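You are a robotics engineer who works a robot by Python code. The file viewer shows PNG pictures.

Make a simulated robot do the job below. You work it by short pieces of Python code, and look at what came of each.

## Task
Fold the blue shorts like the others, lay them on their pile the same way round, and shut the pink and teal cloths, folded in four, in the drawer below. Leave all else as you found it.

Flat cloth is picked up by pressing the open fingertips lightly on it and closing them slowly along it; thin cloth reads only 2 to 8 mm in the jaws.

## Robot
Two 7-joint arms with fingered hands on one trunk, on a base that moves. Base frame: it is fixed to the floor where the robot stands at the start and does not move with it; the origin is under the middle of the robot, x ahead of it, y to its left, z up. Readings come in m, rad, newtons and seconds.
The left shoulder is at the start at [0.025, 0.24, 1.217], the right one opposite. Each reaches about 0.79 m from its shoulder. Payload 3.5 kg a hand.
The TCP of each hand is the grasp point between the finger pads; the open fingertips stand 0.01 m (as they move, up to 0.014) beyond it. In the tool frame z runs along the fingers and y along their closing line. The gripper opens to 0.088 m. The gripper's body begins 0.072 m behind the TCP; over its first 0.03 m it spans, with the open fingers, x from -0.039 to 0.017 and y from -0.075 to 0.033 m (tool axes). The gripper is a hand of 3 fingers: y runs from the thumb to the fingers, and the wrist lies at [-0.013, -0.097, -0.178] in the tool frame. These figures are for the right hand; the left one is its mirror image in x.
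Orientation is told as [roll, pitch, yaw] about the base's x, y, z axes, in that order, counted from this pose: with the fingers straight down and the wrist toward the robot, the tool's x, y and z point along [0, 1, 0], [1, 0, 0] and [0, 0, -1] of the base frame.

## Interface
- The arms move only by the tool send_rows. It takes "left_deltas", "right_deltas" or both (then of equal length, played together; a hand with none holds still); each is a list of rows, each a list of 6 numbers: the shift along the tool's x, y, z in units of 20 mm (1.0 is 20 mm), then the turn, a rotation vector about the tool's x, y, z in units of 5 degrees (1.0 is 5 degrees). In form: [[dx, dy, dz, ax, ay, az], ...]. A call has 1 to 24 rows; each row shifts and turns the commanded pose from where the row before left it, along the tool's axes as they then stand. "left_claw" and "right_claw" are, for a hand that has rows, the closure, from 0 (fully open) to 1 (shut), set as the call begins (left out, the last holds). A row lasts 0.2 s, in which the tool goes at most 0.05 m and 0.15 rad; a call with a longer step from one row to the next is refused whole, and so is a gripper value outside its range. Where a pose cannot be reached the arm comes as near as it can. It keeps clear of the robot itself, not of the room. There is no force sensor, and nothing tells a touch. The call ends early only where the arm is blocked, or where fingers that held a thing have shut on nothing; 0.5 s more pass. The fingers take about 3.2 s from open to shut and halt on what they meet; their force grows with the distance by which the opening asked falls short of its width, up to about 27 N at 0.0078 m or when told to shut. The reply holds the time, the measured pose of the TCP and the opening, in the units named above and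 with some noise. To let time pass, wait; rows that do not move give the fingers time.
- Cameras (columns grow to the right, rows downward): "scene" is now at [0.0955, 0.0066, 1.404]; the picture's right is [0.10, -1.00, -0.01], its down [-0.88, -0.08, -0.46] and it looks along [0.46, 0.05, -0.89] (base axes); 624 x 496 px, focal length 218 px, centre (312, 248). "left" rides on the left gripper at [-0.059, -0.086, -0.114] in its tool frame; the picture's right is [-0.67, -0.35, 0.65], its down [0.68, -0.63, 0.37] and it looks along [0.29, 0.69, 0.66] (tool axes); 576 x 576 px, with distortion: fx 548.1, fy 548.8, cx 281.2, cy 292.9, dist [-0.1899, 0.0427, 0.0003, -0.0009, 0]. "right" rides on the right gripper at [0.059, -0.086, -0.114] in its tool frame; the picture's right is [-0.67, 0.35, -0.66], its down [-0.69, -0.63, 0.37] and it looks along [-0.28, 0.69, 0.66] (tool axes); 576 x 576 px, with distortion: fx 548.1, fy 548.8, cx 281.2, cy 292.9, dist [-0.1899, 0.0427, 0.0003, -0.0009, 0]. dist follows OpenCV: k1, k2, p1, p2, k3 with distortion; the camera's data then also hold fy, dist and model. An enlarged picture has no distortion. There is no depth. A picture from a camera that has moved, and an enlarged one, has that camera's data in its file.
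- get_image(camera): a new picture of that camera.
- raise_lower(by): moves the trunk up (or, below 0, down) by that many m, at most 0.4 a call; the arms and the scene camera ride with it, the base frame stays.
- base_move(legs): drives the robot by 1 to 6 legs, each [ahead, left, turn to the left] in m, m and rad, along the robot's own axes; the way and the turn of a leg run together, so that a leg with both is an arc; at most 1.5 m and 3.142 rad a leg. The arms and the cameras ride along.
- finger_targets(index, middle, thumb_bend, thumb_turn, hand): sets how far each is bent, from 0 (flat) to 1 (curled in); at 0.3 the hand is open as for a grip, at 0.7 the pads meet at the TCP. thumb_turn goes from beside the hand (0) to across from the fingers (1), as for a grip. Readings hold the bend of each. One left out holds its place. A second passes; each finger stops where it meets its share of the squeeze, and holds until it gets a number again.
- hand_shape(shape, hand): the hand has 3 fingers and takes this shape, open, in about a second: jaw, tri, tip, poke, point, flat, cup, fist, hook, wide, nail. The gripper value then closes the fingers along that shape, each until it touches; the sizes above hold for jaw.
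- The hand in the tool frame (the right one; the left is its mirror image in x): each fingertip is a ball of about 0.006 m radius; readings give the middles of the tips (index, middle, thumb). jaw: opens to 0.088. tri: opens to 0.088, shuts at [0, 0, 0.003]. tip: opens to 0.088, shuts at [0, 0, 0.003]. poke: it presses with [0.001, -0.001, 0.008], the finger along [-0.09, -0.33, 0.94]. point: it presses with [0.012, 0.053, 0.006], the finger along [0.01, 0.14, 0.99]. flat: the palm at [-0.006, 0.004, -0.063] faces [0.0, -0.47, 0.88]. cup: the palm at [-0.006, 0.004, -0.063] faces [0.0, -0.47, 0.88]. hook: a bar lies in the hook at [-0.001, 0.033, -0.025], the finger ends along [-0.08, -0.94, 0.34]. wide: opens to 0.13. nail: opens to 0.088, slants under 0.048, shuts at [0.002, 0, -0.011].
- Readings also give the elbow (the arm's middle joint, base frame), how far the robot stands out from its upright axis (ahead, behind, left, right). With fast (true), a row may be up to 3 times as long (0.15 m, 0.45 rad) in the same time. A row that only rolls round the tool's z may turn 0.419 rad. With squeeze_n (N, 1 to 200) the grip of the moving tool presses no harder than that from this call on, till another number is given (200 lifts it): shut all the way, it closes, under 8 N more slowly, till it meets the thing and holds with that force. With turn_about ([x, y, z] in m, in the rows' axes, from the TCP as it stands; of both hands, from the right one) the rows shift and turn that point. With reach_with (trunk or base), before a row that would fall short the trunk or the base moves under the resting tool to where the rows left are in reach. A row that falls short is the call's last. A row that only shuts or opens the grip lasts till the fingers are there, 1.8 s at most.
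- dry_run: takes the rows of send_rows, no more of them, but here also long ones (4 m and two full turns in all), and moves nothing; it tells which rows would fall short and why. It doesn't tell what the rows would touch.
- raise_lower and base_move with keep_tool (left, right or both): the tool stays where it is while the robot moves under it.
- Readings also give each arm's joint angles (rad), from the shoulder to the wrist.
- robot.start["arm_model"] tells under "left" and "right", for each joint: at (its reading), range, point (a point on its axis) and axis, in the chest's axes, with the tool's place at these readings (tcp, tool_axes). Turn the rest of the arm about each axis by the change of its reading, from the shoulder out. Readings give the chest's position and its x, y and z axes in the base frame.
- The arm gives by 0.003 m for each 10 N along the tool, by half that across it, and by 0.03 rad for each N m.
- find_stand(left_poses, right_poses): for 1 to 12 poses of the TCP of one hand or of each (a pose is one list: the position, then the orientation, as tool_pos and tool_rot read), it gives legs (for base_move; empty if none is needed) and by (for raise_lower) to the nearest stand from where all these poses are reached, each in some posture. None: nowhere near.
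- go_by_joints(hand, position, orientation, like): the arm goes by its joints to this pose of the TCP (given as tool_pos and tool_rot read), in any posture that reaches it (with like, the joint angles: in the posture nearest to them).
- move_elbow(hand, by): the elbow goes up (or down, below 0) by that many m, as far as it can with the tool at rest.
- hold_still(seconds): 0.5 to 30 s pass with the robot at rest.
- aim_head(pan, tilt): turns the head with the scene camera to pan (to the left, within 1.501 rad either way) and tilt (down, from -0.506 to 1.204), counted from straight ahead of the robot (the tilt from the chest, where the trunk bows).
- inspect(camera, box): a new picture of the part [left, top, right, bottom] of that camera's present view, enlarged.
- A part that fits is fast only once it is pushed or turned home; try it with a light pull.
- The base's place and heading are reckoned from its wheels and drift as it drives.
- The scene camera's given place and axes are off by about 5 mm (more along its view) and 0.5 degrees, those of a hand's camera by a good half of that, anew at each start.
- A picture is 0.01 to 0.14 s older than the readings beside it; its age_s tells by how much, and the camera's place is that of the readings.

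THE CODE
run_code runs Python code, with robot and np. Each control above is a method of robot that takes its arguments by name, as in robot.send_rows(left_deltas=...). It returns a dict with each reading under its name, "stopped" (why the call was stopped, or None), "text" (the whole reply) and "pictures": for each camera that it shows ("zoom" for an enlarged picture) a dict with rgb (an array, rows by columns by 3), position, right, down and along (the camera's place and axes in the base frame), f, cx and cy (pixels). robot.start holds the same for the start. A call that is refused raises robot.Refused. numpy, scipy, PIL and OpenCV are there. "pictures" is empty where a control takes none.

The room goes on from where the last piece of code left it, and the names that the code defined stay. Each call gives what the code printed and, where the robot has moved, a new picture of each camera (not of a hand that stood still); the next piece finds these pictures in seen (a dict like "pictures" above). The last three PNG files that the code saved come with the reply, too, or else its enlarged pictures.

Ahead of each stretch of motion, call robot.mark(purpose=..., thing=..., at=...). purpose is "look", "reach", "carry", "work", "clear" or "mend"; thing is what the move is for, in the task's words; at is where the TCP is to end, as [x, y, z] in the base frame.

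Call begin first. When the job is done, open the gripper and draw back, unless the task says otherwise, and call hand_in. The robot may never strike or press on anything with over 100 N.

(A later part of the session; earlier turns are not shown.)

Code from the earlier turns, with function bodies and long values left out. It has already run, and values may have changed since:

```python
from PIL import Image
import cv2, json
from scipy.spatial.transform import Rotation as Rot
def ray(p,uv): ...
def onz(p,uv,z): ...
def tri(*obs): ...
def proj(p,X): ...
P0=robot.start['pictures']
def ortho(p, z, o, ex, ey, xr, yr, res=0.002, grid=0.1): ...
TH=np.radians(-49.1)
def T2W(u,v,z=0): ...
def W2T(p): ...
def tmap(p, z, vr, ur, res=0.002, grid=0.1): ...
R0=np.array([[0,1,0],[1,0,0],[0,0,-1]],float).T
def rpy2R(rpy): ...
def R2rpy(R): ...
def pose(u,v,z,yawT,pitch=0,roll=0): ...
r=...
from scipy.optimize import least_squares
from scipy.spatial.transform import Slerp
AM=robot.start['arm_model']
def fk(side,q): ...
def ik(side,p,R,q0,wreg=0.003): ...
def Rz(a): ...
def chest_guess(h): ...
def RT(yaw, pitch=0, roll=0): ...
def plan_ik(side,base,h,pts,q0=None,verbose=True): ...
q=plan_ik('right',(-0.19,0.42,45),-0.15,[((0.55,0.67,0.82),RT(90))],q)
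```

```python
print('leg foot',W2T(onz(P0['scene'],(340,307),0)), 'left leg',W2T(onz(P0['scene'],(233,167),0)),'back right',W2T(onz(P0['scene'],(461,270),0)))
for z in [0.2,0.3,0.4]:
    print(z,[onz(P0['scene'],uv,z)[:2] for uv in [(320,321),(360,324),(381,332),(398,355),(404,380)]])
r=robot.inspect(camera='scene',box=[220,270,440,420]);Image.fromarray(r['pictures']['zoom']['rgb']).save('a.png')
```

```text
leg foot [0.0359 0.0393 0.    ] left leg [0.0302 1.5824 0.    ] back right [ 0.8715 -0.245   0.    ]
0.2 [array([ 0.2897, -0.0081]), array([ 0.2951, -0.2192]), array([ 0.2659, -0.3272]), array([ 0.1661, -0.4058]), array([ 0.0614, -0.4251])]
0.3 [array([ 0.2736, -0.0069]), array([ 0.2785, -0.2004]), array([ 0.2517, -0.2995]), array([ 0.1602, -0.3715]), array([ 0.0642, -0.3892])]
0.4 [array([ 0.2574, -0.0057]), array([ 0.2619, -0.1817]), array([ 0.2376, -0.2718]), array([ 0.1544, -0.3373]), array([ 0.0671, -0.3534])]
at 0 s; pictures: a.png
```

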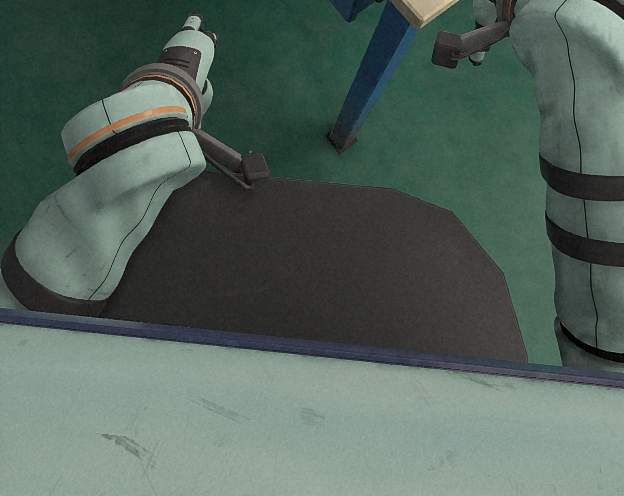

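```python
S={'last':robot.start}
CMD={}
def meas(side):
    r=S['last'];return np.array(r[side+'_tool_pos'],float),rpy2R(r[side+'_tool_rot'])
def sync(*sides):
    for s_ in sides or ('left','right'): CMD[s_]=meas(s_)
sync()
def keep(r):
    if 'left_tool_pos' in r: S['last']=r
    if r.get('stopped'): print('STOPPED:',r['stopped'])
    return r
def R_TW(): return Rz(TH)
def PW(p,R): return T2W(*p),R_TW()@R     # table pose -> world pose
def PT(p,R): return W2T(p),R_TW().T@R
def base_T():
    x,y,h=S['last']['robot x, y, heading'];return np.r_[W2T([x,y])[:2],np.degrees(h-TH)]
def status():
    r=S['last']
    for s_ in ('left','right'):
        p,R=PT(*meas(s_));c=PT(*CMD[s_])[0]
        print(s_,'T',p,'cmd',c,'rpy',np.degrees(R2rpy(R)).round(1),'w',r[s_+'_width'],'elbow',W2T(r[s_+'_elbow']).round(3),'q',r[s_+'_joint angles'])
    print('base',base_T(),'chest',W2T(r['chest position']),'t',r['time'],'trunk',r['trunk travel left (down, up)'])
def sample(paths,step=0.04,astep=0.13,n=None,ease=True):
    # paths: side -> list of world poses incl. start (equal counts); returns side -> list of poses, on a smooth common clock
    from scipy.interpolate import PchipInterpolator
    m=len(next(iter(paths.values())))
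    seg=np.zeros(m-1)
    for P in paths.values():
        assert len(P)==m
        for i in range(m-1):
            seg[i]=max(seg[i],np.linalg.norm(P[i+1][0]-P[i][0])/step,Rot.from_matrix(P[i][1].T@P[i+1][1]).magnitude()/astep,1e-3)
    t=np.r_[0,np.cumsum(seg)]
    N=n or max(1,int(np.ceil(t[-1]*(1.15 if ease else 1)-1e-6)))
    while True:
        s_=np.linspace(0,1,N+1)
        if ease and N>3: s_=s_-0.35*np.sin(2*np.pi*s_)/(2*np.pi)*1.0
        ts=np.clip(s_*t[-1],0,t[-1]);out={};ok=True
        for k,P in paths.items():
            pos=PchipInterpolator(t,np.array([p for p,_ in P]))(ts)
            Rs=Slerp(t,Rot.from_matrix([R for _,R in P]))(ts)
            out[k]=list(zip(pos,Rs.as_matrix()))
            if np.linalg.norm(np.diff(pos,axis=0),axis=1).max()>0.049 or (Rs[:-1].inv()*Rs[1:]).magnitude().max()>0.148: ok=False
        if ok: return out
        N+=1
def to_rows(P):
    return [[float(x) for x in np.r_[R0_.T@(p1-p0)/0.02,Rot.from_matrix(R0_.T@R1).as_rotvec()/np.radians(5)]] for (p0,R0_),(p1,R1) in zip(P[:-1],P[1:])]
def go(left=None,right=None,lc=None,rc=None,world=False,dry=False,step=0.04,astep=0.13,n=None,ease=True,pad=0,show=True,**kw):
    paths={}
    for s_,W in (('left',left),('right',right)):
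        if W is not None: paths[s_]=[CMD[s_]]+[(np.array(p,float),R) if world else PW(p,R) for p,R in W]
    sm=sample(paths,step,astep,n,ease)
    for k in sm: sm[k]=sm[k]+[sm[k][-1]]*pad
    rows={k:to_rows(P) for k,P in sm.items()};N=len(next(iter(rows.values())))
    if dry:
        sub={k:to_rows([P[i] for i in np.unique(np.linspace(0,N,min(N,24)+1).round().astype(int))]) for k,P in sm.items()}
        r=robot.dry_run(**{k+'_deltas':v for k,v in sub.items()});print(N,'rows:',r['text']);return r
    nch=int(np.ceil(N/24));b=np.linspace(0,N,nch+1).round().astype(int)
    for i,j in zip(b[:-1],b[1:]):
        a={k+'_deltas':v[i:j] for k,v in rows.items()}
        if i==0:
            if lc is not None:a['left_claw']=lc
            if rc is not None:a['right_claw']=rc
        r=keep(robot.send_rows(**a,**kw))
        for k in sm: CMD[k]=sm[k][j]
        if r.get('stopped'):
            print(r['text']);sync(*sm.keys());break
    if show: status()
    return r
def drive(targets,**kw):
    # targets: list of (u,v,heading deg) in table axes; straight legs with turns as arcs
    b=base_T();legs=[]
    for t_ in targets:
        dth=np.radians(t_[2]-b[2]);d=(Rz(-np.radians(b[2]))@np.r_[np.array(t_[:2])-b[:2],0])[:2]
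        if abs(dth)>1e-4:
            A=np.array([[np.sin(dth),-(1-np.cos(dth))],[1-np.cos(dth),np.sin(dth)]])/dth
            d=np.linalg.solve(A,d)
        legs.append([float(d[0]),float(d[1]),float(dth)]);b=np.array(t_,float)
    print('legs',np.round(legs,3))
    r=keep(robot.base_move(legs=legs,**kw));sync();status();return r
Lp=(np.array([0.33,0.20,0.90]),Rz(np.radians(-60))@R0);Rp=(np.array([0.40,-0.27,0.90]),Rz(np.radians(15))@R0)
go(left=[Lp],right=[Rp],world=True,dry=True)
robot.mark(purpose='reach',thing='blue shorts',at=[float(x) for x in T2W(0.14,1.13,0.8)])
r=go(left=[Lp],right=[Rp],world=True)
```

```text
10 rows: every row is in reach
left fingertips at the last pose, as now bent (base frame): [[0.35, 0.155, 0.899], [0.362, 0.162, 0.898], [0.305, 0.244, 0.9]]
right fingertips at the last pose, as now bent (base frame): [[0.446, -0.252, 0.899], [0.45, -0.266, 0.898], [0.351, -0.283, 0.9]]
left T [-0.2725  0.1875  0.9011] cmd [-0.2726  0.1878  0.9   ] rpy [ -0.1  -0.2 -10.9] w 0.0876 elbow [-0.642  0.163  1.014] q [0.093, 0.86, -0.265, 2.29, 1.499, -1.477, 0.119]
right T [ 0.1283 -0.0668  0.9008] cmd [ 0.1285 -0.067   0.9   ] rpy [ 0.   0.  63.9] w 0.0878 elbow [-0.019 -0.385  0.943] q [0.07, 0.433, 0.033, 2.215, 1.079, -1.826, 0.607]
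base [-0.3385 -0.1948 49.0427] chest [-0.3423 -0.1978  1.2176] t 3.1 trunk [-0.293, 0.162]
at 3 s; pictures: scene, right, left
```

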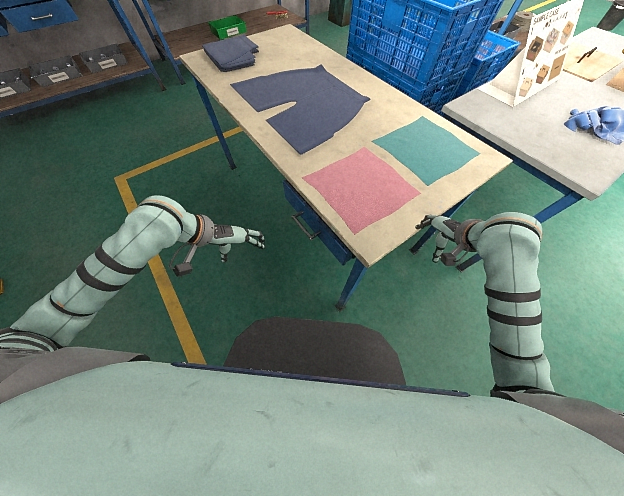

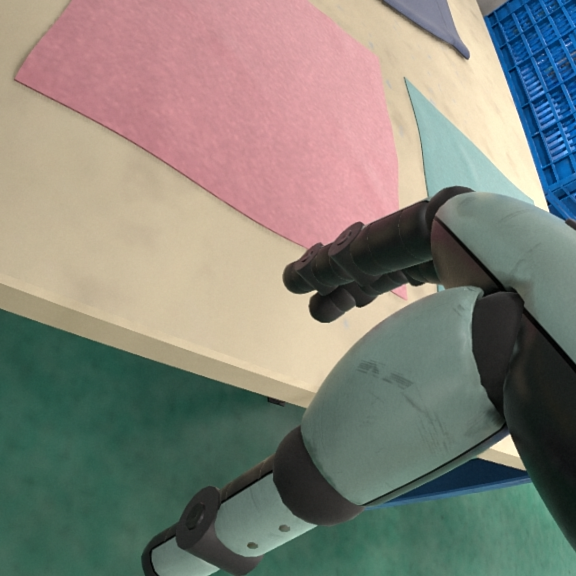

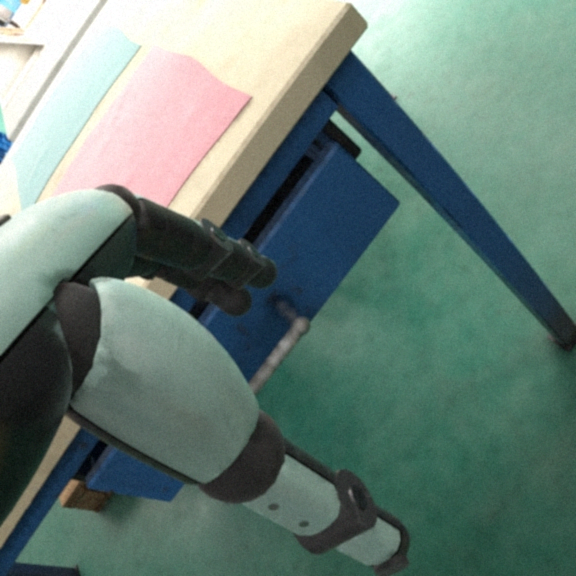

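```python
P1=dict(seen)
print('pink near',tri((P1['right'],(13.5,79.5)),(P1['left'],(252,96.5))))
print('pink near 3',tri((P1['right'],(13.5,79.5)),(P1['left'],(252,96.5)),(P0['right'],(157,123))))
print('pink right back',tri((P1['right'],(407,299)),(P1['left'],(155,48))))
print('teal left',tri((P1['right'],(404,77)),(P0['right'],(418,11))))
print('table corner',tri((P0['right'],(99,350)),(P1['left'],(346,4))))
def zoom(cam,box,name=None,scale=1):
    p=robot.inspect(camera=cam,box=[int(b) for b in box])['pictures']['zoom']
    if name:
        im=Image.fromarray(p['rgb'])
        if scale!=1: im=im.resize((int(im.width*scale),int(im.height*scale)),Image.LANCZOS)
        im.save(name)
    return p
za=zoom('right',[0,30,100,130],'a.png');zb=zoom('left',[200,46,300,146],'b.png')
```

```text
pink near (array([ 0.4682, -0.0988,  0.8015]), [0.0019202466121239024, 0.0019202466121240084])
pink near 3 (array([ 0.468 , -0.0991,  0.8011]), [0.0014850935342367705, 0.002384698896501097, 0.0009705525693967141])
pink right back (array([ 0.6682, -0.3369,  0.7965]), [0.0010690443633058553, 0.0010690443633059338])
teal left (array([ 0.9258, -0.1699,  0.8001]), [0.0002773468929293502, 0.0002773468929292887])
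table corner (array([ 0.3721, -0.1441,  0.7982]), [0.0036461355262886776, 0.003646135526288786])
at 3 s; pictures: a.png, b.png
```

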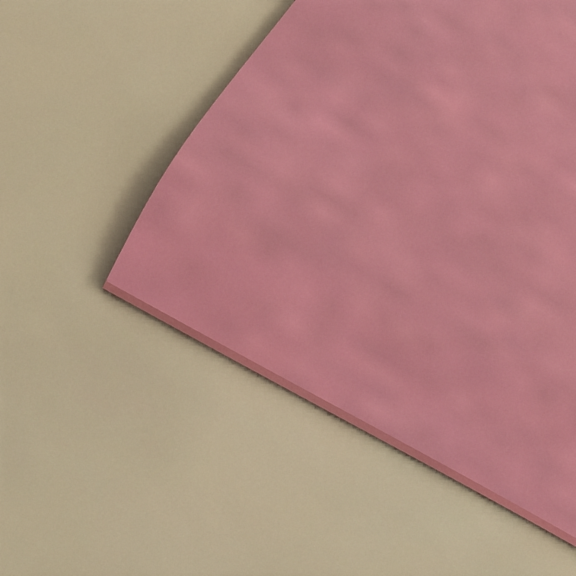

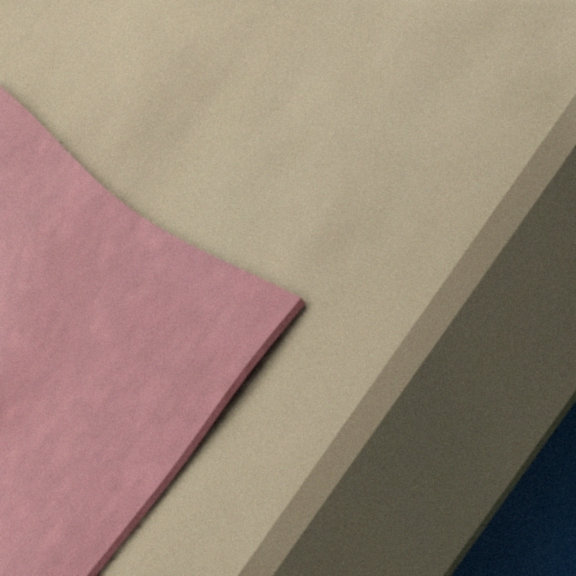

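```python
print(tri((za,(105,285)),(zb,(301,298))))
Z=0.798
robot.mark(purpose='reach',thing='blue shorts',at=[float(x) for x in T2W(0.14,1.13,0.8)])
r=drive([(-0.40,0.22,49),(-0.205,0.85,45)])
```

```text
(array([ 0.4684, -0.0991,  0.8017]), [0.0018780201977922004, 0.0018780201977921373])
legs [[ 0.273  0.318 -0.001]
 [ 0.594  0.287 -0.07 ]]
left T [-0.1183  1.2365  0.9007] cmd [-0.1183  1.2365  0.9007] rpy [ -0.1  -0.2 -14.7] w 0.0876 elbow [-0.487  1.237  1.014] q [0.089, 0.862, -0.264, 2.29, 1.497, -1.477, 0.117]
right T [0.2653 0.9564 0.9009] cmd [0.2653 0.9564 0.9009] rpy [ 0.   0.  60.1] w 0.0878 elbow [0.097 0.648 0.943] q [0.07, 0.433, 0.033, 2.215, 1.079, -1.826, 0.607]
base [-0.2073  0.8634 45.2039] chest [-0.2128  0.8567  1.2175] t 9.5 trunk [-0.293, 0.161]
at 10 s; pictures: scene, right, left
```

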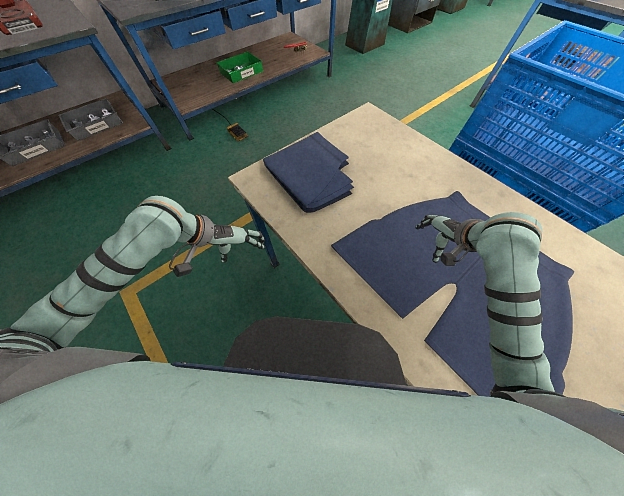

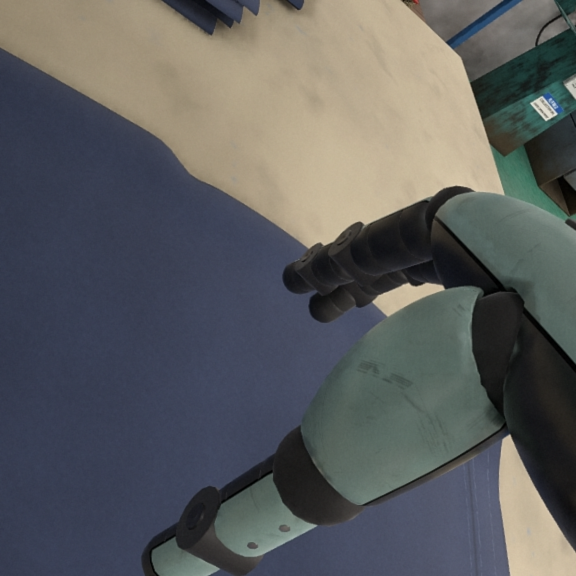

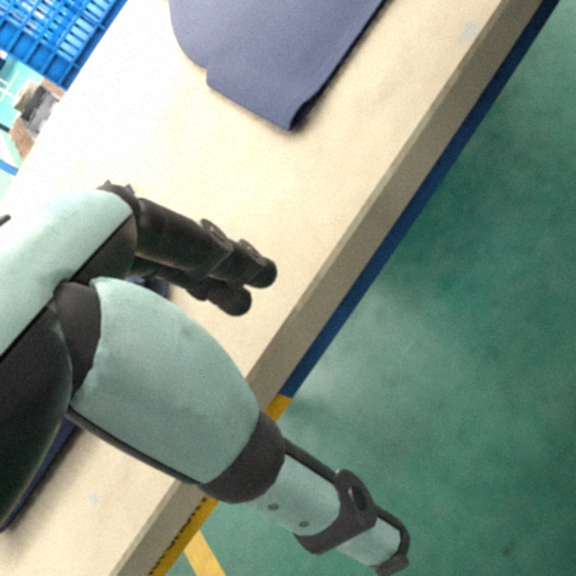

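```python
P2=dict(seen)
zp=zoom('scene',[250,120,375,220],'a.png',1.6)
zs2=zoom('scene',[215,90,600,400])
Image.fromarray(tmap(zs2,Z,(0.4,1.75),(-0.1,0.85),0.0013)).save('b.png')
for n,uv in dict(fl=(229,177),bl=(368,102),hemLo=(331,245),hemLi=(402,317),wL=(457,191)).items(): print(n,W2T(onz(P2['scene'],uv,Z+0.002)))
print(W2T(tri((P2['scene'],(331,245)),(P2['left'],(291,129)))[0]),tri((P2['scene'],(331,245)),(P2['left'],(291,129)))[1])
print(W2T(onz(P2['left'],(291,129),0.802)))
zh=zoom('left',[190,20,350,180],'c.png')
```

```text
fl [-0.002   1.6176  0.8   ]
bl [0.7574 1.6277 0.8   ]
hemLo [0.1037 1.1534 0.8   ]
hemLi [0.1061 0.8683 0.8   ]
wL [0.6017 1.0324 0.8   ]
[0.0957 1.1456 0.8165] [0.0019127452087373204, 0.0019127452087374117]
[0.1161 1.1402 0.802 ]
at 10 s; pictures: a.png, b.png, c.png
```

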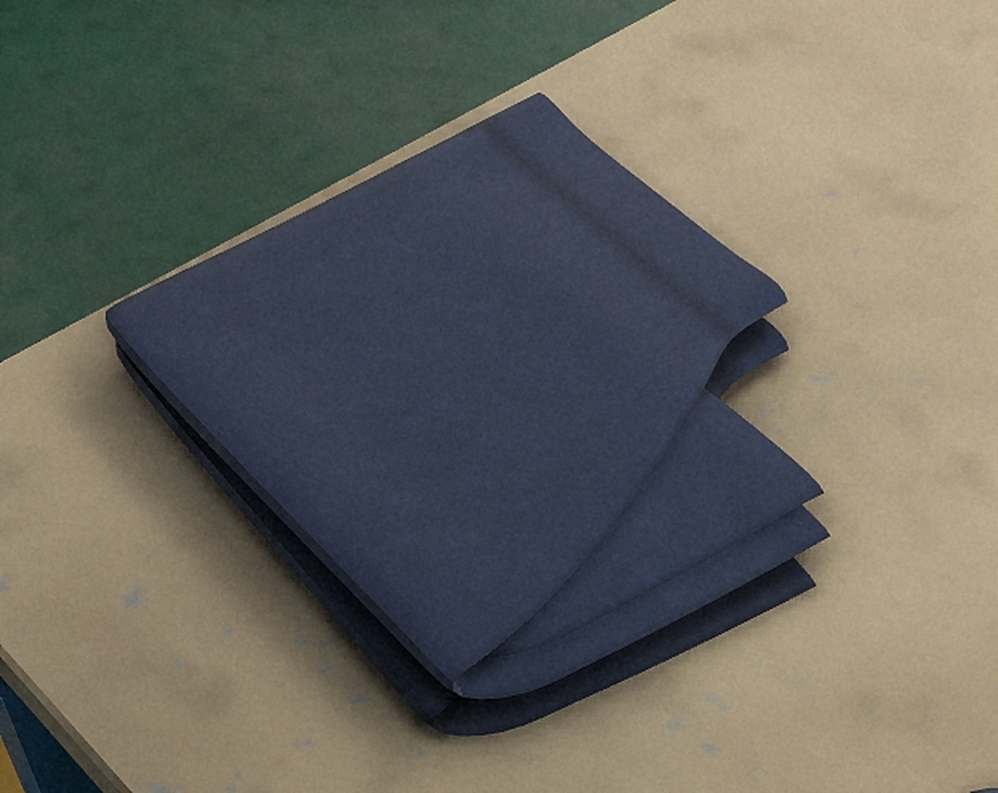

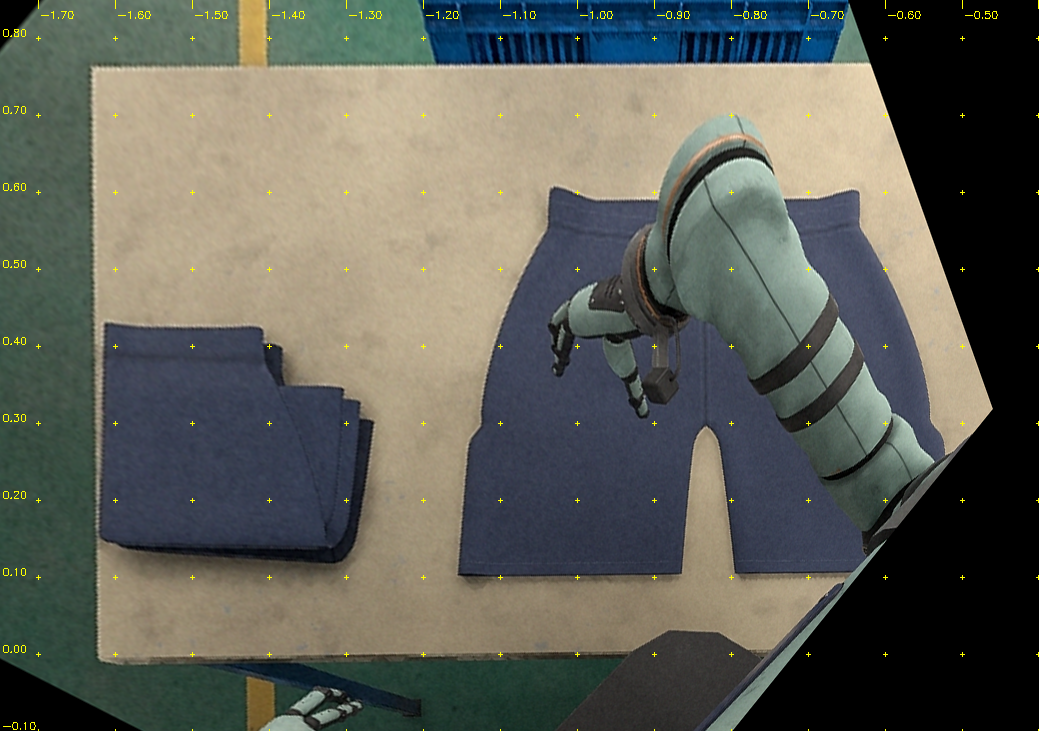

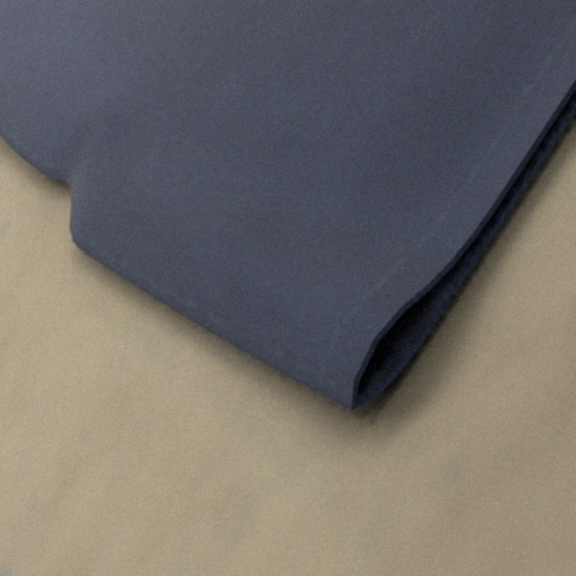

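```python
zb1=zoom('scene',[300,300,425,400],'a.png',1.5)
robot.mark(purpose='look',thing='blue shorts',at=[float(x) for x in CMD['right'][0]])
r=keep(robot.aim_head(pan=-0.45,tilt=1.1));P3=r['pictures'];print(P3['scene']['position'],P2['scene']['position'])
zb2=zoom('scene',[150,270,400,440],'b.png',1.5)
```

```text
Traceback (most recent call last):
  File "code15", line 4, in <module>
    r=keep(robot.aim_head(pan=-0.45,tilt=1.1));P3=r['pictures'];print(P3['scene']['position'],P2['scene']['position'])
                                                                      ~~^^^^^^^^^
KeyError: 'scene'
at 11 s; pictures: scene, a.png
```

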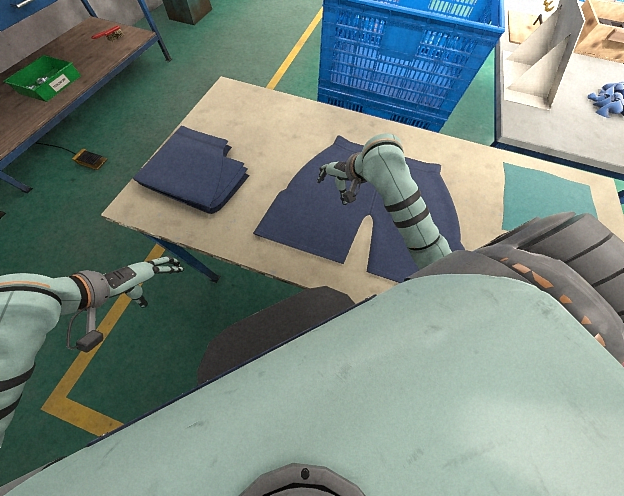

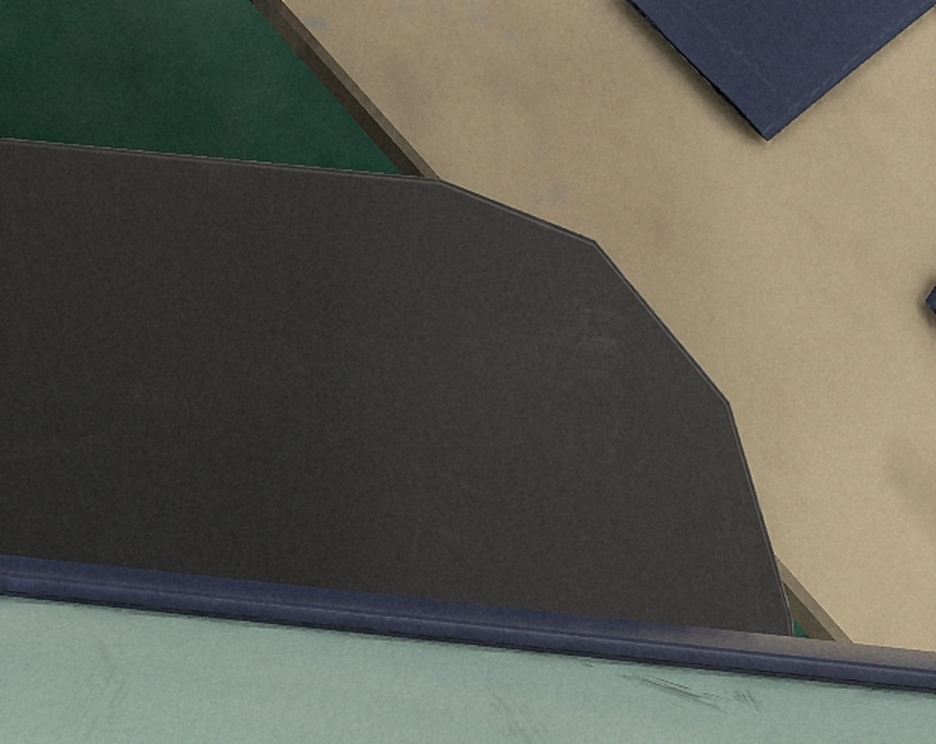

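```python
P3=dict(seen);print(P3['scene']['position'],P2['scene']['position'])
zb2=zoom('scene',[260,250,385,350],'b.png',1.5)
```

```text
[0.9642 0.5586 1.3997] [0.9786 0.5928 1.4043]
at 11 s; pictures: b.png
```

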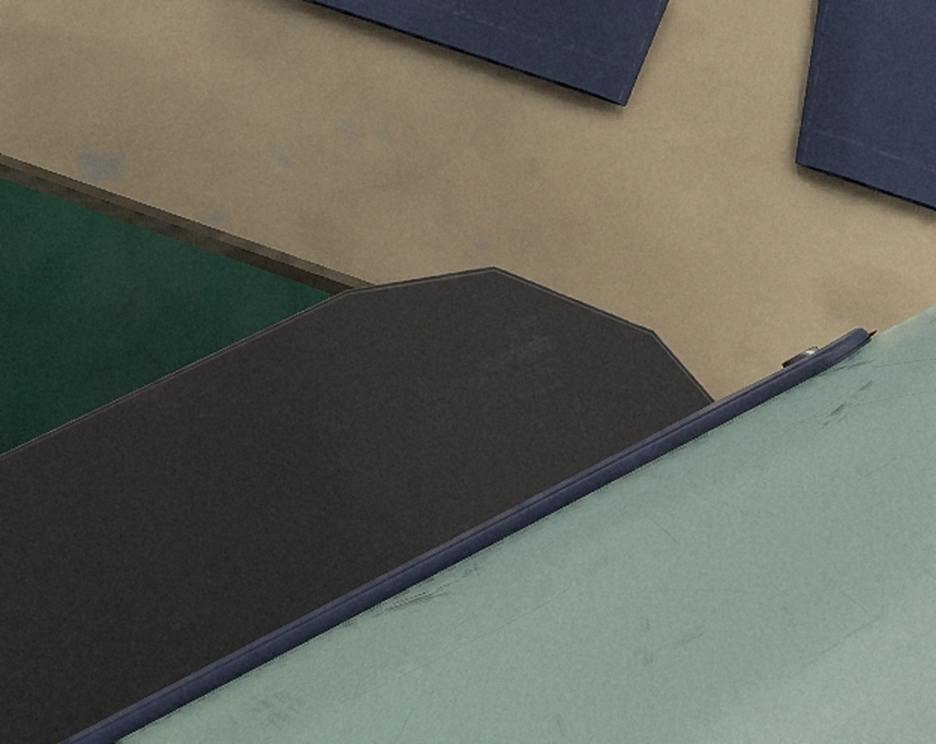

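```python
def s15(*uv): return (uv[0]/1.5,uv[1]/1.5)
def W2R(p):
    x,y,h=S['last']['robot x, y, heading'];return Rz(-h)@(np.array(p)-[x,y,0])
for a,b in [((440,180),(349,290)),((595,241),(493,267)),((730,403),(654,331)),((768,141),(625,106))]:
    X,e=tri((zb1,s15(*a)),(zb2,s15(*b)));print(W2T(X),W2R(X),e)
for u,v in [(0.55,1.0),(0.6,1.0),(0.65,1.0),(0.7,1.0)]:
    print(u,robot.find_stand(right_poses=[pose(u,v,0.8,90)],left_poses=[pose(0.14,1.11,0.8,-90)])['text'])
```

```text
[-0.0405  0.9308  0.9837] [ 0.1653 -0.0709  0.9837] [0.0013742880632632883, 0.0013742880632630343]
[-0.0242  0.8977  0.9933] [ 0.1534 -0.1057  0.9933] [0.0011839949579605048, 0.0011839949579610393]
[-0.0252  0.8541  0.9907] [ 0.1217 -0.1358  0.9907] [0.001288009587825142, 0.0012880095878249416]
[0.0845 0.87   0.8509] [ 0.2103 -0.2024  0.8509] [0.0014898830318995579, 0.0014898830318995056]
0.55 legs: [[0.075, 0.0, 0.0]]
by: -0.2
0.6 legs: [[0.075, 0.0, 0.0], [0.0, 0.0, 0.262]]
by: -0.2
0.65 legs: [[0.075, 0.0, 0.0], [0.0, 0.0, 0.262]]
by: -0.2
0.7 legs: None
by: None
at 11 s; pictures: scene
```

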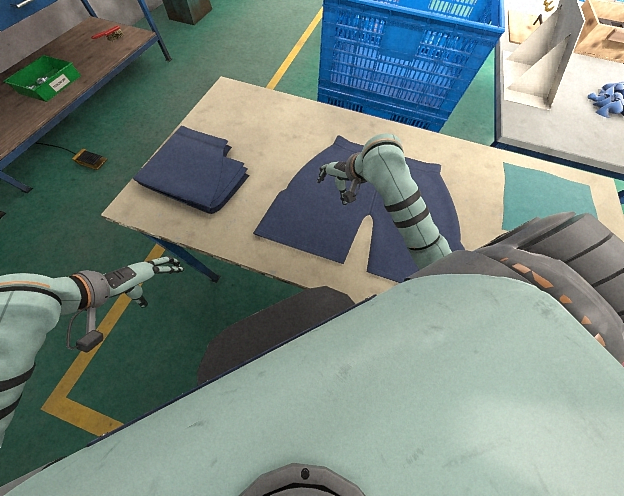

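```python
robot.mark(purpose='reach',thing='blue shorts',at=[float(x) for x in T2W(0.55,1.0,0.8)])
r=keep(robot.raise_lower(by=-0.06,keep_tool='both'));sync();status();print(r['text'])
zb3=zoom('scene',[230,250,405,390],'b.png',1.5)
```

```text
left T [-0.1186  1.2368  0.9016] cmd [-0.1186  1.2368  0.9016] rpy [  0.   -0.3 -14.7] w 0.0876 elbow [-0.483  1.279  0.99 ] q [0.19, 1.012, -0.159, 2.452, 1.658, -1.536, 0.321]
right T [0.265  0.9563 0.9018] cmd [0.265  0.9563 0.9018] rpy [ 0.  -0.1 60.1] w 0.0878 elbow [0.148 0.657 0.899] q [0.192, 0.55, 0.101, 2.379, 1.346, -2.094, 0.895]
base [-0.2073  0.8634 45.2039] chest [-0.2001  0.8695  1.1567] t 12.5 trunk [-0.233, 0.221]
time: 12.5
left_tool_pos: [1.2237, 0.7704, 0.9016]
left_tool_rot: [0.0, -0.005, -1.114]
left_width: 0.0876
left_shape: jaw
left_bend: [0.3, 0.3, 0.3, 0.97]
left_fingertips: [[-0.0047, 0.0485, 0.003], [0.0087, 0.0494, 0.003], [0.0002, -0.0496, 0.0008]]
left_joint angles: [0.19, 1.012, -0.159, 2.452, 1.658, -1.536, 0.321]
left_elbow: [1.017, 1.074, 0.99]
right_tool_pos: [1.2628, 0.2968, 0.9018]
right_tool_rot: [0.0, -0.002, 0.192]
right_width: 0.0878
right_shape: jaw
right_bend: [0.3, 0.3, 0.3, 0.97]
right_fingertips: [[0.005, 0.0486, 0.0026], [-0.0091, 0.0502, 0.0024], [0.0005, -0.0496, 0.0005]]
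right_joint angles: [0.192, 0.55, 0.101, 2.379, 1.346, -2.094, 0.895]
right_elbow: [0.96, 0.189, 0.899]
trunk travel left (down, up): [-0.233, 0.221]
robot x, y, heading: [0.8834, 0.593, -0.068]
stands out: [0.47, 0.26, 0.57, 0.47]
chest position: [0.8927, 0.5915, 1.1567]
chest axes: [[0.9892, -0.0651, -0.1316], [0.0657, 0.9978, -0.0002], [0.1313, -0.0084, 0.9913]]
head pan, tilt: [-0.449, 1.098]
at 12 s; pictures: scene, b.png
```

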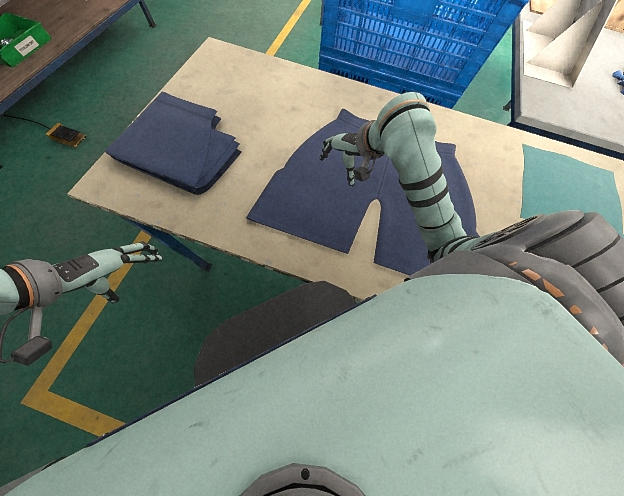

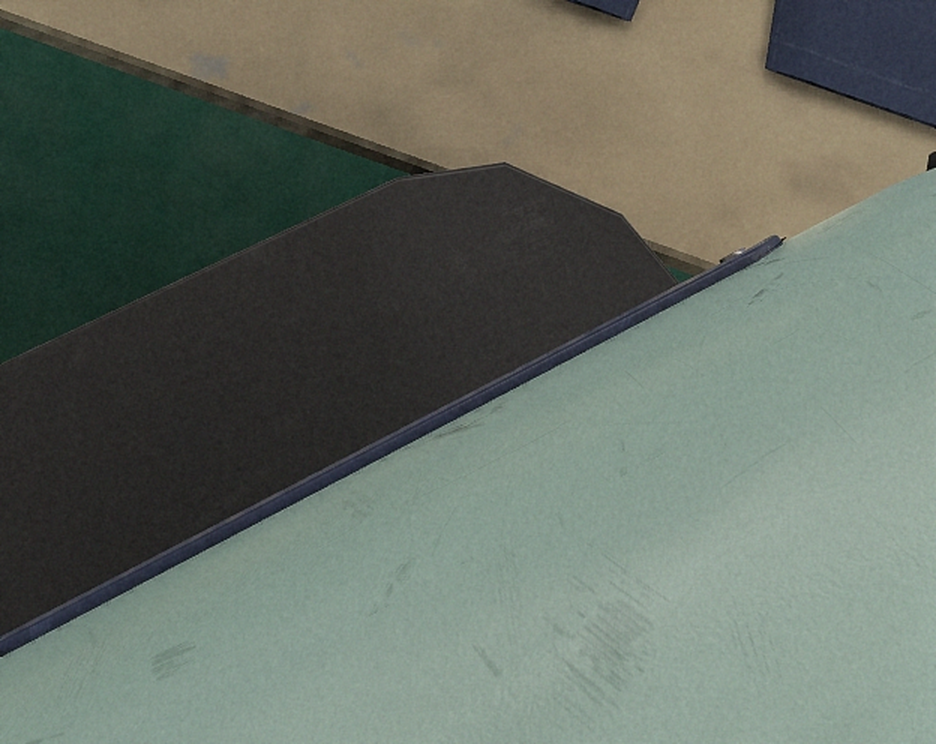

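```python
for z in [0.96,0.94,0.92]:
    print('before',z,[W2T(onz(zb2,s15(*a),z))[:2] for a in [(349,290),(493,267),(654,331)]],W2R(onz(zb2,s15(349,290),z)))
for z in [0.90,0.88,0.86]:
    print('after',z,[W2T(onz(zb3,s15(*a),z))[:2] for a in [(395,180),(504,163),(622,214)]],W2R(onz(zb3,s15(395,180),z)))
print('edge',W2T(onz(zb3,s15(0,11),Z)),W2T(onz(zb3,s15(440,167),Z)),W2T(onz(zb3,s15(650,240),Z)))
# apparent width gives the distance ratio
for zb,pts in ((zb2,[(349,290),(654,331)]),(zb3,[(395,180),(622,214)])):
    a,b=[onz(zb,s15(*p),zb['position'][2]-0.46) for p in pts];print(np.linalg.norm(a-b),zb['position'])
```

```text
before 0.96 [array([-0.0341,  0.9329]), array([-0.0144,  0.8978]), array([-0.0161,  0.851 ])] [ 0.1714 -0.074   0.96  ]
before 0.94 [array([-0.0298,  0.9343]), array([-0.0092,  0.8976]), array([-0.011 ,  0.8487])] [ 0.1754 -0.076   0.94  ]
before 0.92 [array([-0.0255,  0.9357]), array([-0.0041,  0.8975]), array([-0.0059,  0.8464])] [ 0.1794 -0.0781  0.92  ]
after 0.9 [array([-0.0266,  0.9431]), array([-0.006 ,  0.9065]), array([-0.0088,  0.8585])] [ 0.1838 -0.0721  0.9   ]
after 0.88 [array([-0.0228,  0.944 ]), array([-0.0013,  0.9058]), array([-0.0042,  0.8555])] [ 0.1872 -0.0741  0.88  ]
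after 0.86 [array([-0.0191,  0.9449]), array([0.0034, 0.905 ]), array([0.0004, 0.8526])] [ 0.1905 -0.0761  0.86  ]
edge [0.0027 1.1539 0.798 ] [0.0057 0.9303 0.798 ] [0.0076 0.8277 0.798 ]
0.0877321798700489 [0.9642 0.5586 1.3997]
0.09179689582596008 [0.9932 0.5567 1.333 ]
at 12 s; pictures: none, as the robot has not moved
```

```python
L1=((-0.05,1.22,0.90),RT(-72));R1=((0.42,0.98,0.90),RT(78))
go(left=[L1],right=[R1],dry=True)
robot.mark(purpose='reach',thing='blue shorts',at=[float(x) for x in T2W(*L1[0])])
r=go(left=[L1],right=[R1])
```

```text
10 rows: every row is in reach
left fingertips at the last pose, as now bent (base frame): [[1.226, 0.668, 0.898], [1.238, 0.66, 0.897], [1.282, 0.75, 0.899]]
right fingertips at the last pose, as now bent (base frame): [[1.423, 0.223, 0.897], [1.431, 0.211, 0.896], [1.339, 0.171, 0.898]]
left T [-0.0492  1.2192  0.8992] cmd [-0.05  1.22  0.9 ] rpy [ -0.1  -0.1 -72. ] w 0.0876 elbow [-0.345  1.334  1.001] q [0.731, 0.848, -0.555, 2.007, 2.271, -1.894, -0.393]
right T [0.4206 0.9797 0.8985] cmd [0.42 0.98 0.9 ] rpy [ 0.  -0.1 77.9] w 0.0878 elbow [0.22  0.714 0.942] q [0.511, 0.628, 0.248, 1.667, 1.545, -1.929, 0.148]
base [-0.2073  0.8634 45.2039] chest [-0.1984  0.8702  1.1564] t 15.0 trunk [-0.233, 0.221]
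at 15 s; pictures: scene, right, left
```

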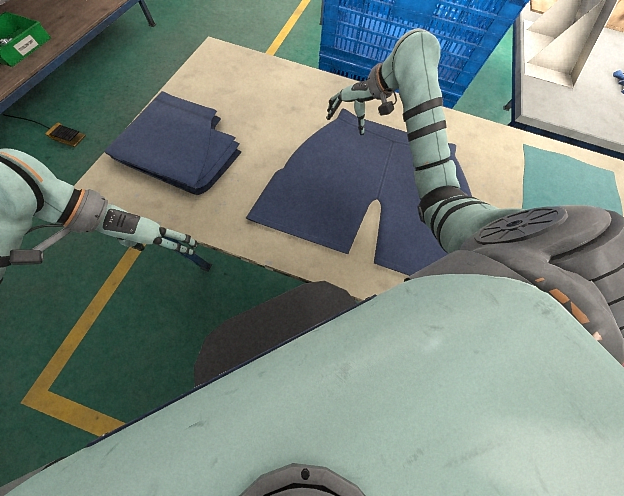

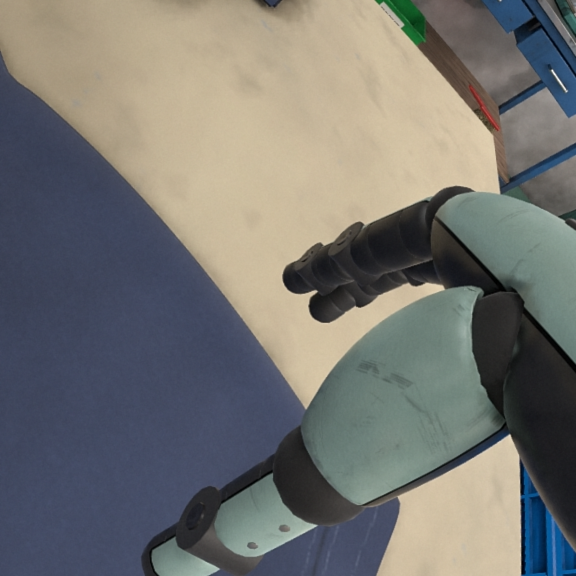

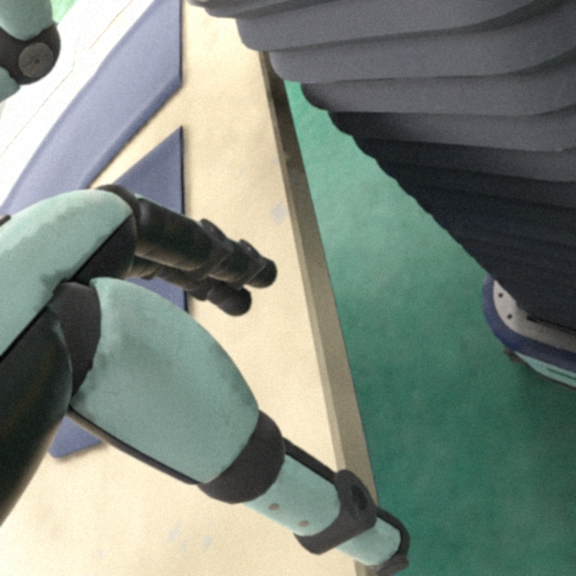

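```python
P4=dict(seen)
def onv(p,uv,v):
    o,d=ray(p,uv);oT=W2T(o);dT=R_TW().T@d;return oT+dT*(v-oT[1])/dT[1]
def onu(p,uv,u):
    o,d=ray(p,uv);oT=W2T(o);dT=R_TW().T@d;return oT+dT*(u-oT[0])/dT[0]
for uv in [(190,0),(208,12),(240,38),(274,70),(305,97),(335,122),(358,148),(380,168),(420,205),(490,275)]:
    print(uv,onv(P4['left'],uv,0.90),onv(P4['left'],uv,0.93))
for uv in [(260,60),(300,260),(330,420)]: print('edge',W2T(onz(P4['left'],uv,Z)))
for uv in [(181,127),(181,85),(50,455)]: print('hem',W2T(onz(P4['left'],uv,Z+0.004)))
```

```text
(190, 0) [-0.001   0.9     0.8935] [-0.0112  0.93    0.903 ]
(208, 12) [-0.0031  0.9     0.878 ] [-0.0131  0.93    0.8886]
(240, 38) [-0.0044  0.9     0.8463] [-0.0143  0.93    0.8594]
(274, 70) [-0.0036  0.9     0.8071] [-0.0136  0.93    0.8233]
(305, 97) [-0.0046  0.9     0.7695] [-0.0145  0.93    0.7886]
(335, 122) [-0.0066  0.9     0.7305] [-0.0164  0.93    0.7527]
(358, 148) [-0.0039  0.9     0.6913] [-0.0139  0.93    0.7165]
(380, 168) [-0.0048  0.9     0.655 ] [-0.0146  0.93    0.6831]
(420, 205) [-0.0066  0.9     0.5788] [-0.0163  0.93    0.6129]
(490, 275) [-0.0079  0.9     0.3898] [-0.0176  0.93    0.4387]
edge [0.0138 0.8529 0.798 ]
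edge [0.011  1.0802 0.798 ]
edge [0.0103 1.1827 0.798 ]
hem [0.1126 0.8565 0.802 ]
hem [0.1128 0.7851 0.802 ]
hem [0.2906 1.1176 0.802 ]
at 15 s; pictures: none, as the robot has not moved
```

```python
robot.mark(purpose='reach',thing='blue shorts',at=[float(x) for x in T2W(0.53,1.0,0.8)])
r=drive([(-0.237,0.875,45.2)])
r=keep(robot.raise_lower(by=-0.11,keep_tool='both'));sync();status();print(r['chest axes'],W2R(r['chest position']))
```

```text
legs [[-0.013  0.029 -0.   ]]
left T [-0.0805  1.2317  0.8991] cmd [-0.0805  1.2317  0.8991] rpy [  0.   -0.2 -71.9] w 0.0876 elbow [-0.375  1.346  1.001] q [0.73, 0.848, -0.553, 2.005, 2.271, -1.892, -0.393]
right T [0.3897 0.9926 0.8993] cmd [0.3897 0.9926 0.8993] rpy [-0.1  0.  77.9] w 0.0878 elbow [0.19  0.726 0.943] q [0.513, 0.628, 0.248, 1.665, 1.543, -1.927, 0.148]
base [-0.2368  0.8755 45.2612] chest [-0.23    0.8826  1.1565] t 16.4 trunk [-0.233, 0.221]
left T [-0.0796  1.2311  0.9003] cmd [-0.0796  1.2311  0.9003] rpy [  0.   -0.1 -71.9] w 0.0876 elbow [-0.343  1.413  0.955] q [1.084, 1.079, -0.426, 2.241, 2.59, -1.869, -0.101]
right T [0.3906 0.9915 0.9   ] cmd [0.3906 0.9915 0.9   ] rpy [-0.1 -0.1 77.9] w 0.0878 elbow [0.267 0.707 0.891] q [0.672, 0.991, 0.298, 1.89, 1.976, -2.098, 0.56]
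base [-0.2367  0.8754 45.2612] chest [-0.1953  0.9156  1.0367] t 18.7 trunk [-0.123, 0.331]
[[0.9557, -0.0626, -0.2875], [0.0655, 0.9978, 0.0005], [0.2869, -0.0193, 0.9578]] [ 0.0577 -0.0011  1.0367]
at 19 s; pictures: scene, right, left
```

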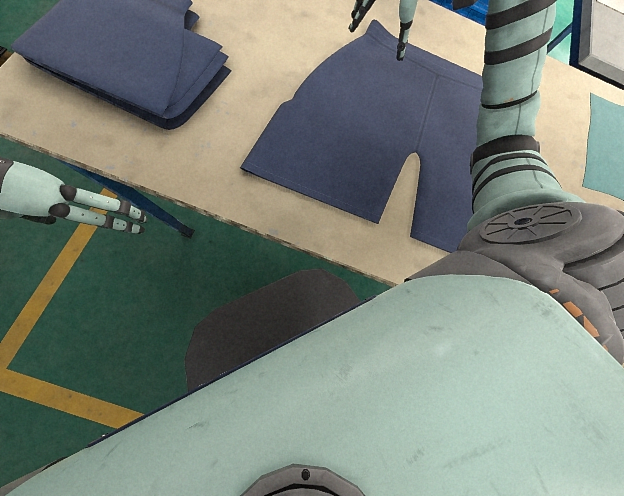

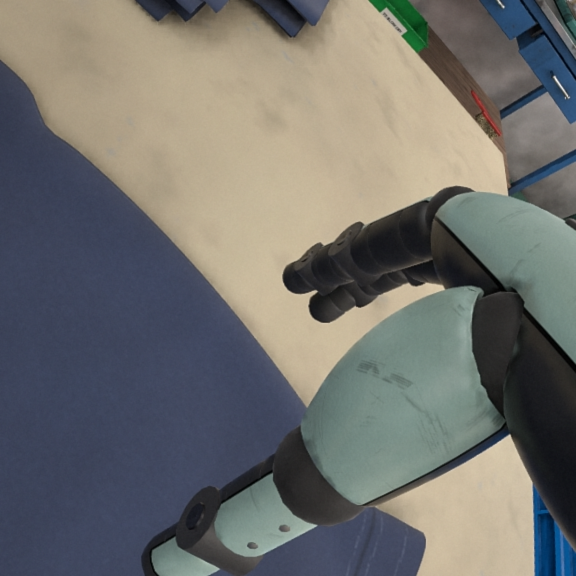

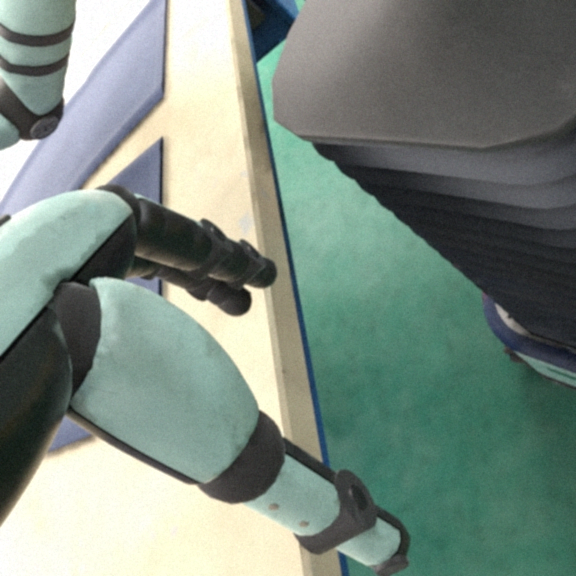

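```python
def chest_guess(h):
    return np.array([-0.008-0.365*h,0,1.217+h]),Rot.from_euler('y',0.07-1.22*h).as_matrix()
P5=dict(seen)
zs3=zoom('scene',[215,0,495,260])
a=tmap(zs3,Z+0.004,(0.7,1.3),(0.0,0.7),0.001,0.05);b=tmap(P5['right'],Z+0.004,(0.7,1.3),(0.0,0.7),0.001,0.05)
Image.fromarray(np.hstack([a,b])).save('a.png')
a=tmap(P2['left'],Z+0.004,(0.7,1.3),(0.0,0.7),0.001,0.05);b=tmap(P5['left'],Z+0.004,(0.7,1.3),(0.0,0.7),0.001,0.05)
Image.fromarray(np.hstack([a,b])).save('b.png')
```

```text
at 19 s; pictures: a.png, b.png
```

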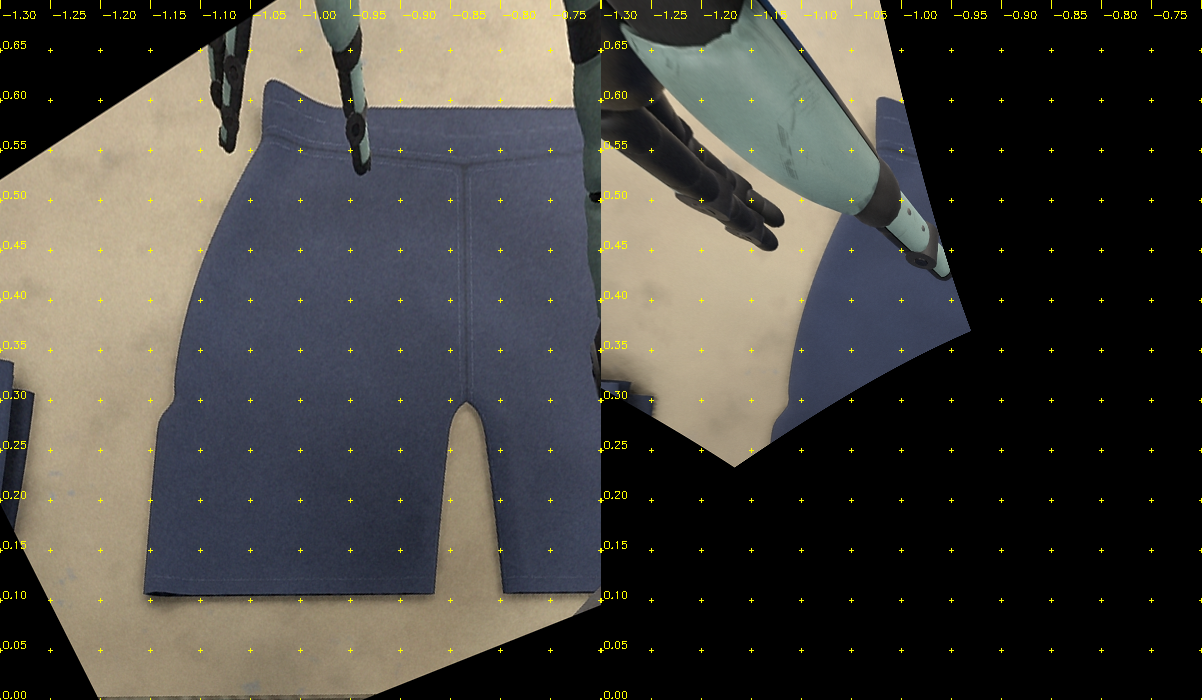

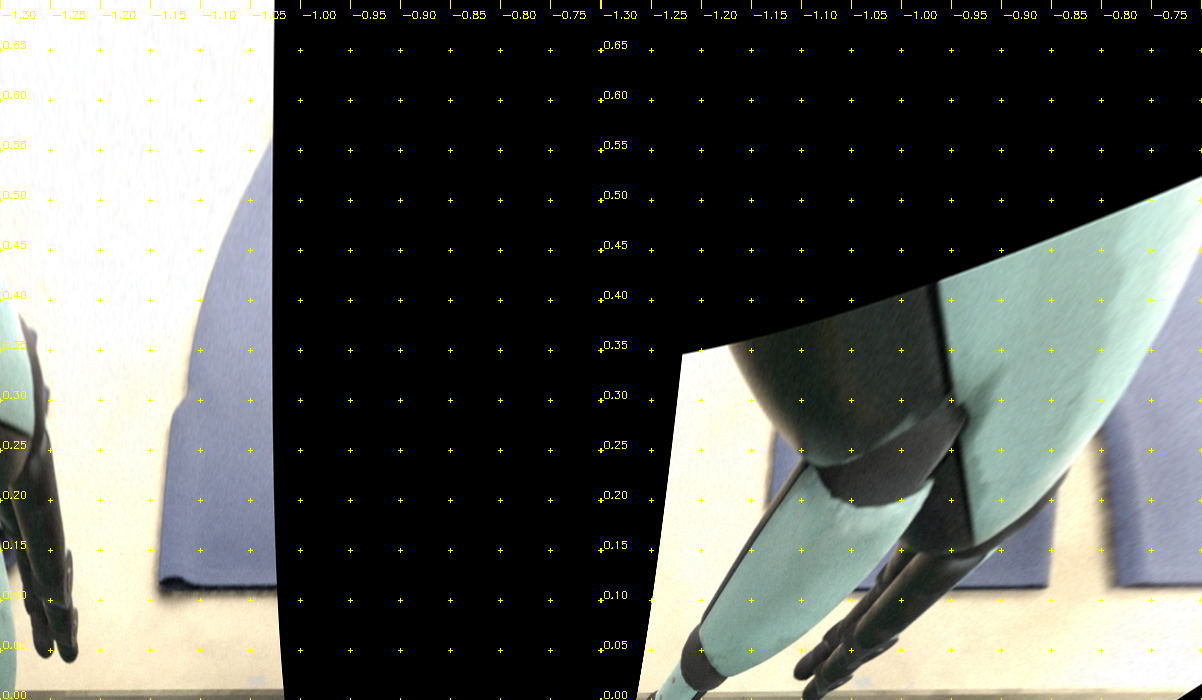

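```python
def tips(side,r=None):
    r=r or S['last'];p=np.array(r[side+'_tool_pos']);R=rpy2R(r[side+'_tool_rot']);return (R@np.array(r[side+'_fingertips']).T).T+p
def overlay(p,pts,rad=0.006,scale=1):
    im=np.ascontiguousarray(p['rgb']).copy()
    for X in pts:
        uv=proj(p,X)[0];d=(X-p['position'])@p['along']
        cv2.circle(im,(int(round(uv[0]*8)),int(round(uv[1]*8))),int(8*rad*p['f']/d),(255,0,0),1,cv2.LINE_AA,3)
    return im
a=zoom('right',[120,230,400,576]);b=zoom('left',[180,230,460,576])
Image.fromarray(np.hstack([overlay(a,tips('right')),overlay(b,tips('left'))])).save('a.png')
c=zoom('scene',[325,0,435,85]);d=zoom('scene',[80,175,184,258])
Image.fromarray(np.hstack([overlay(c,tips('right')),overlay(d,tips('left'))])).save('b.png')
print(proj(a,tips('right')),proj(b,tips('left')),proj(c,tips('right')),proj(d,tips('left')),sep='\n')
S5=S['last']
```

```text
[[353.5489  72.0004]
 [398.2823 111.3029]
 [152.4654 522.4168]]
[[197.9001  78.0853]
 [156.8156 117.0998]
 [396.615  530.4042]]
[[178.9757 190.4791]
 [196.106  162.2393]
 [442.6889 340.1911]]
[[409.4663 321.8352]
 [426.1565 263.9704]
 [-96.4198 260.0072]]
at 19 s; pictures: a.png, b.png
```

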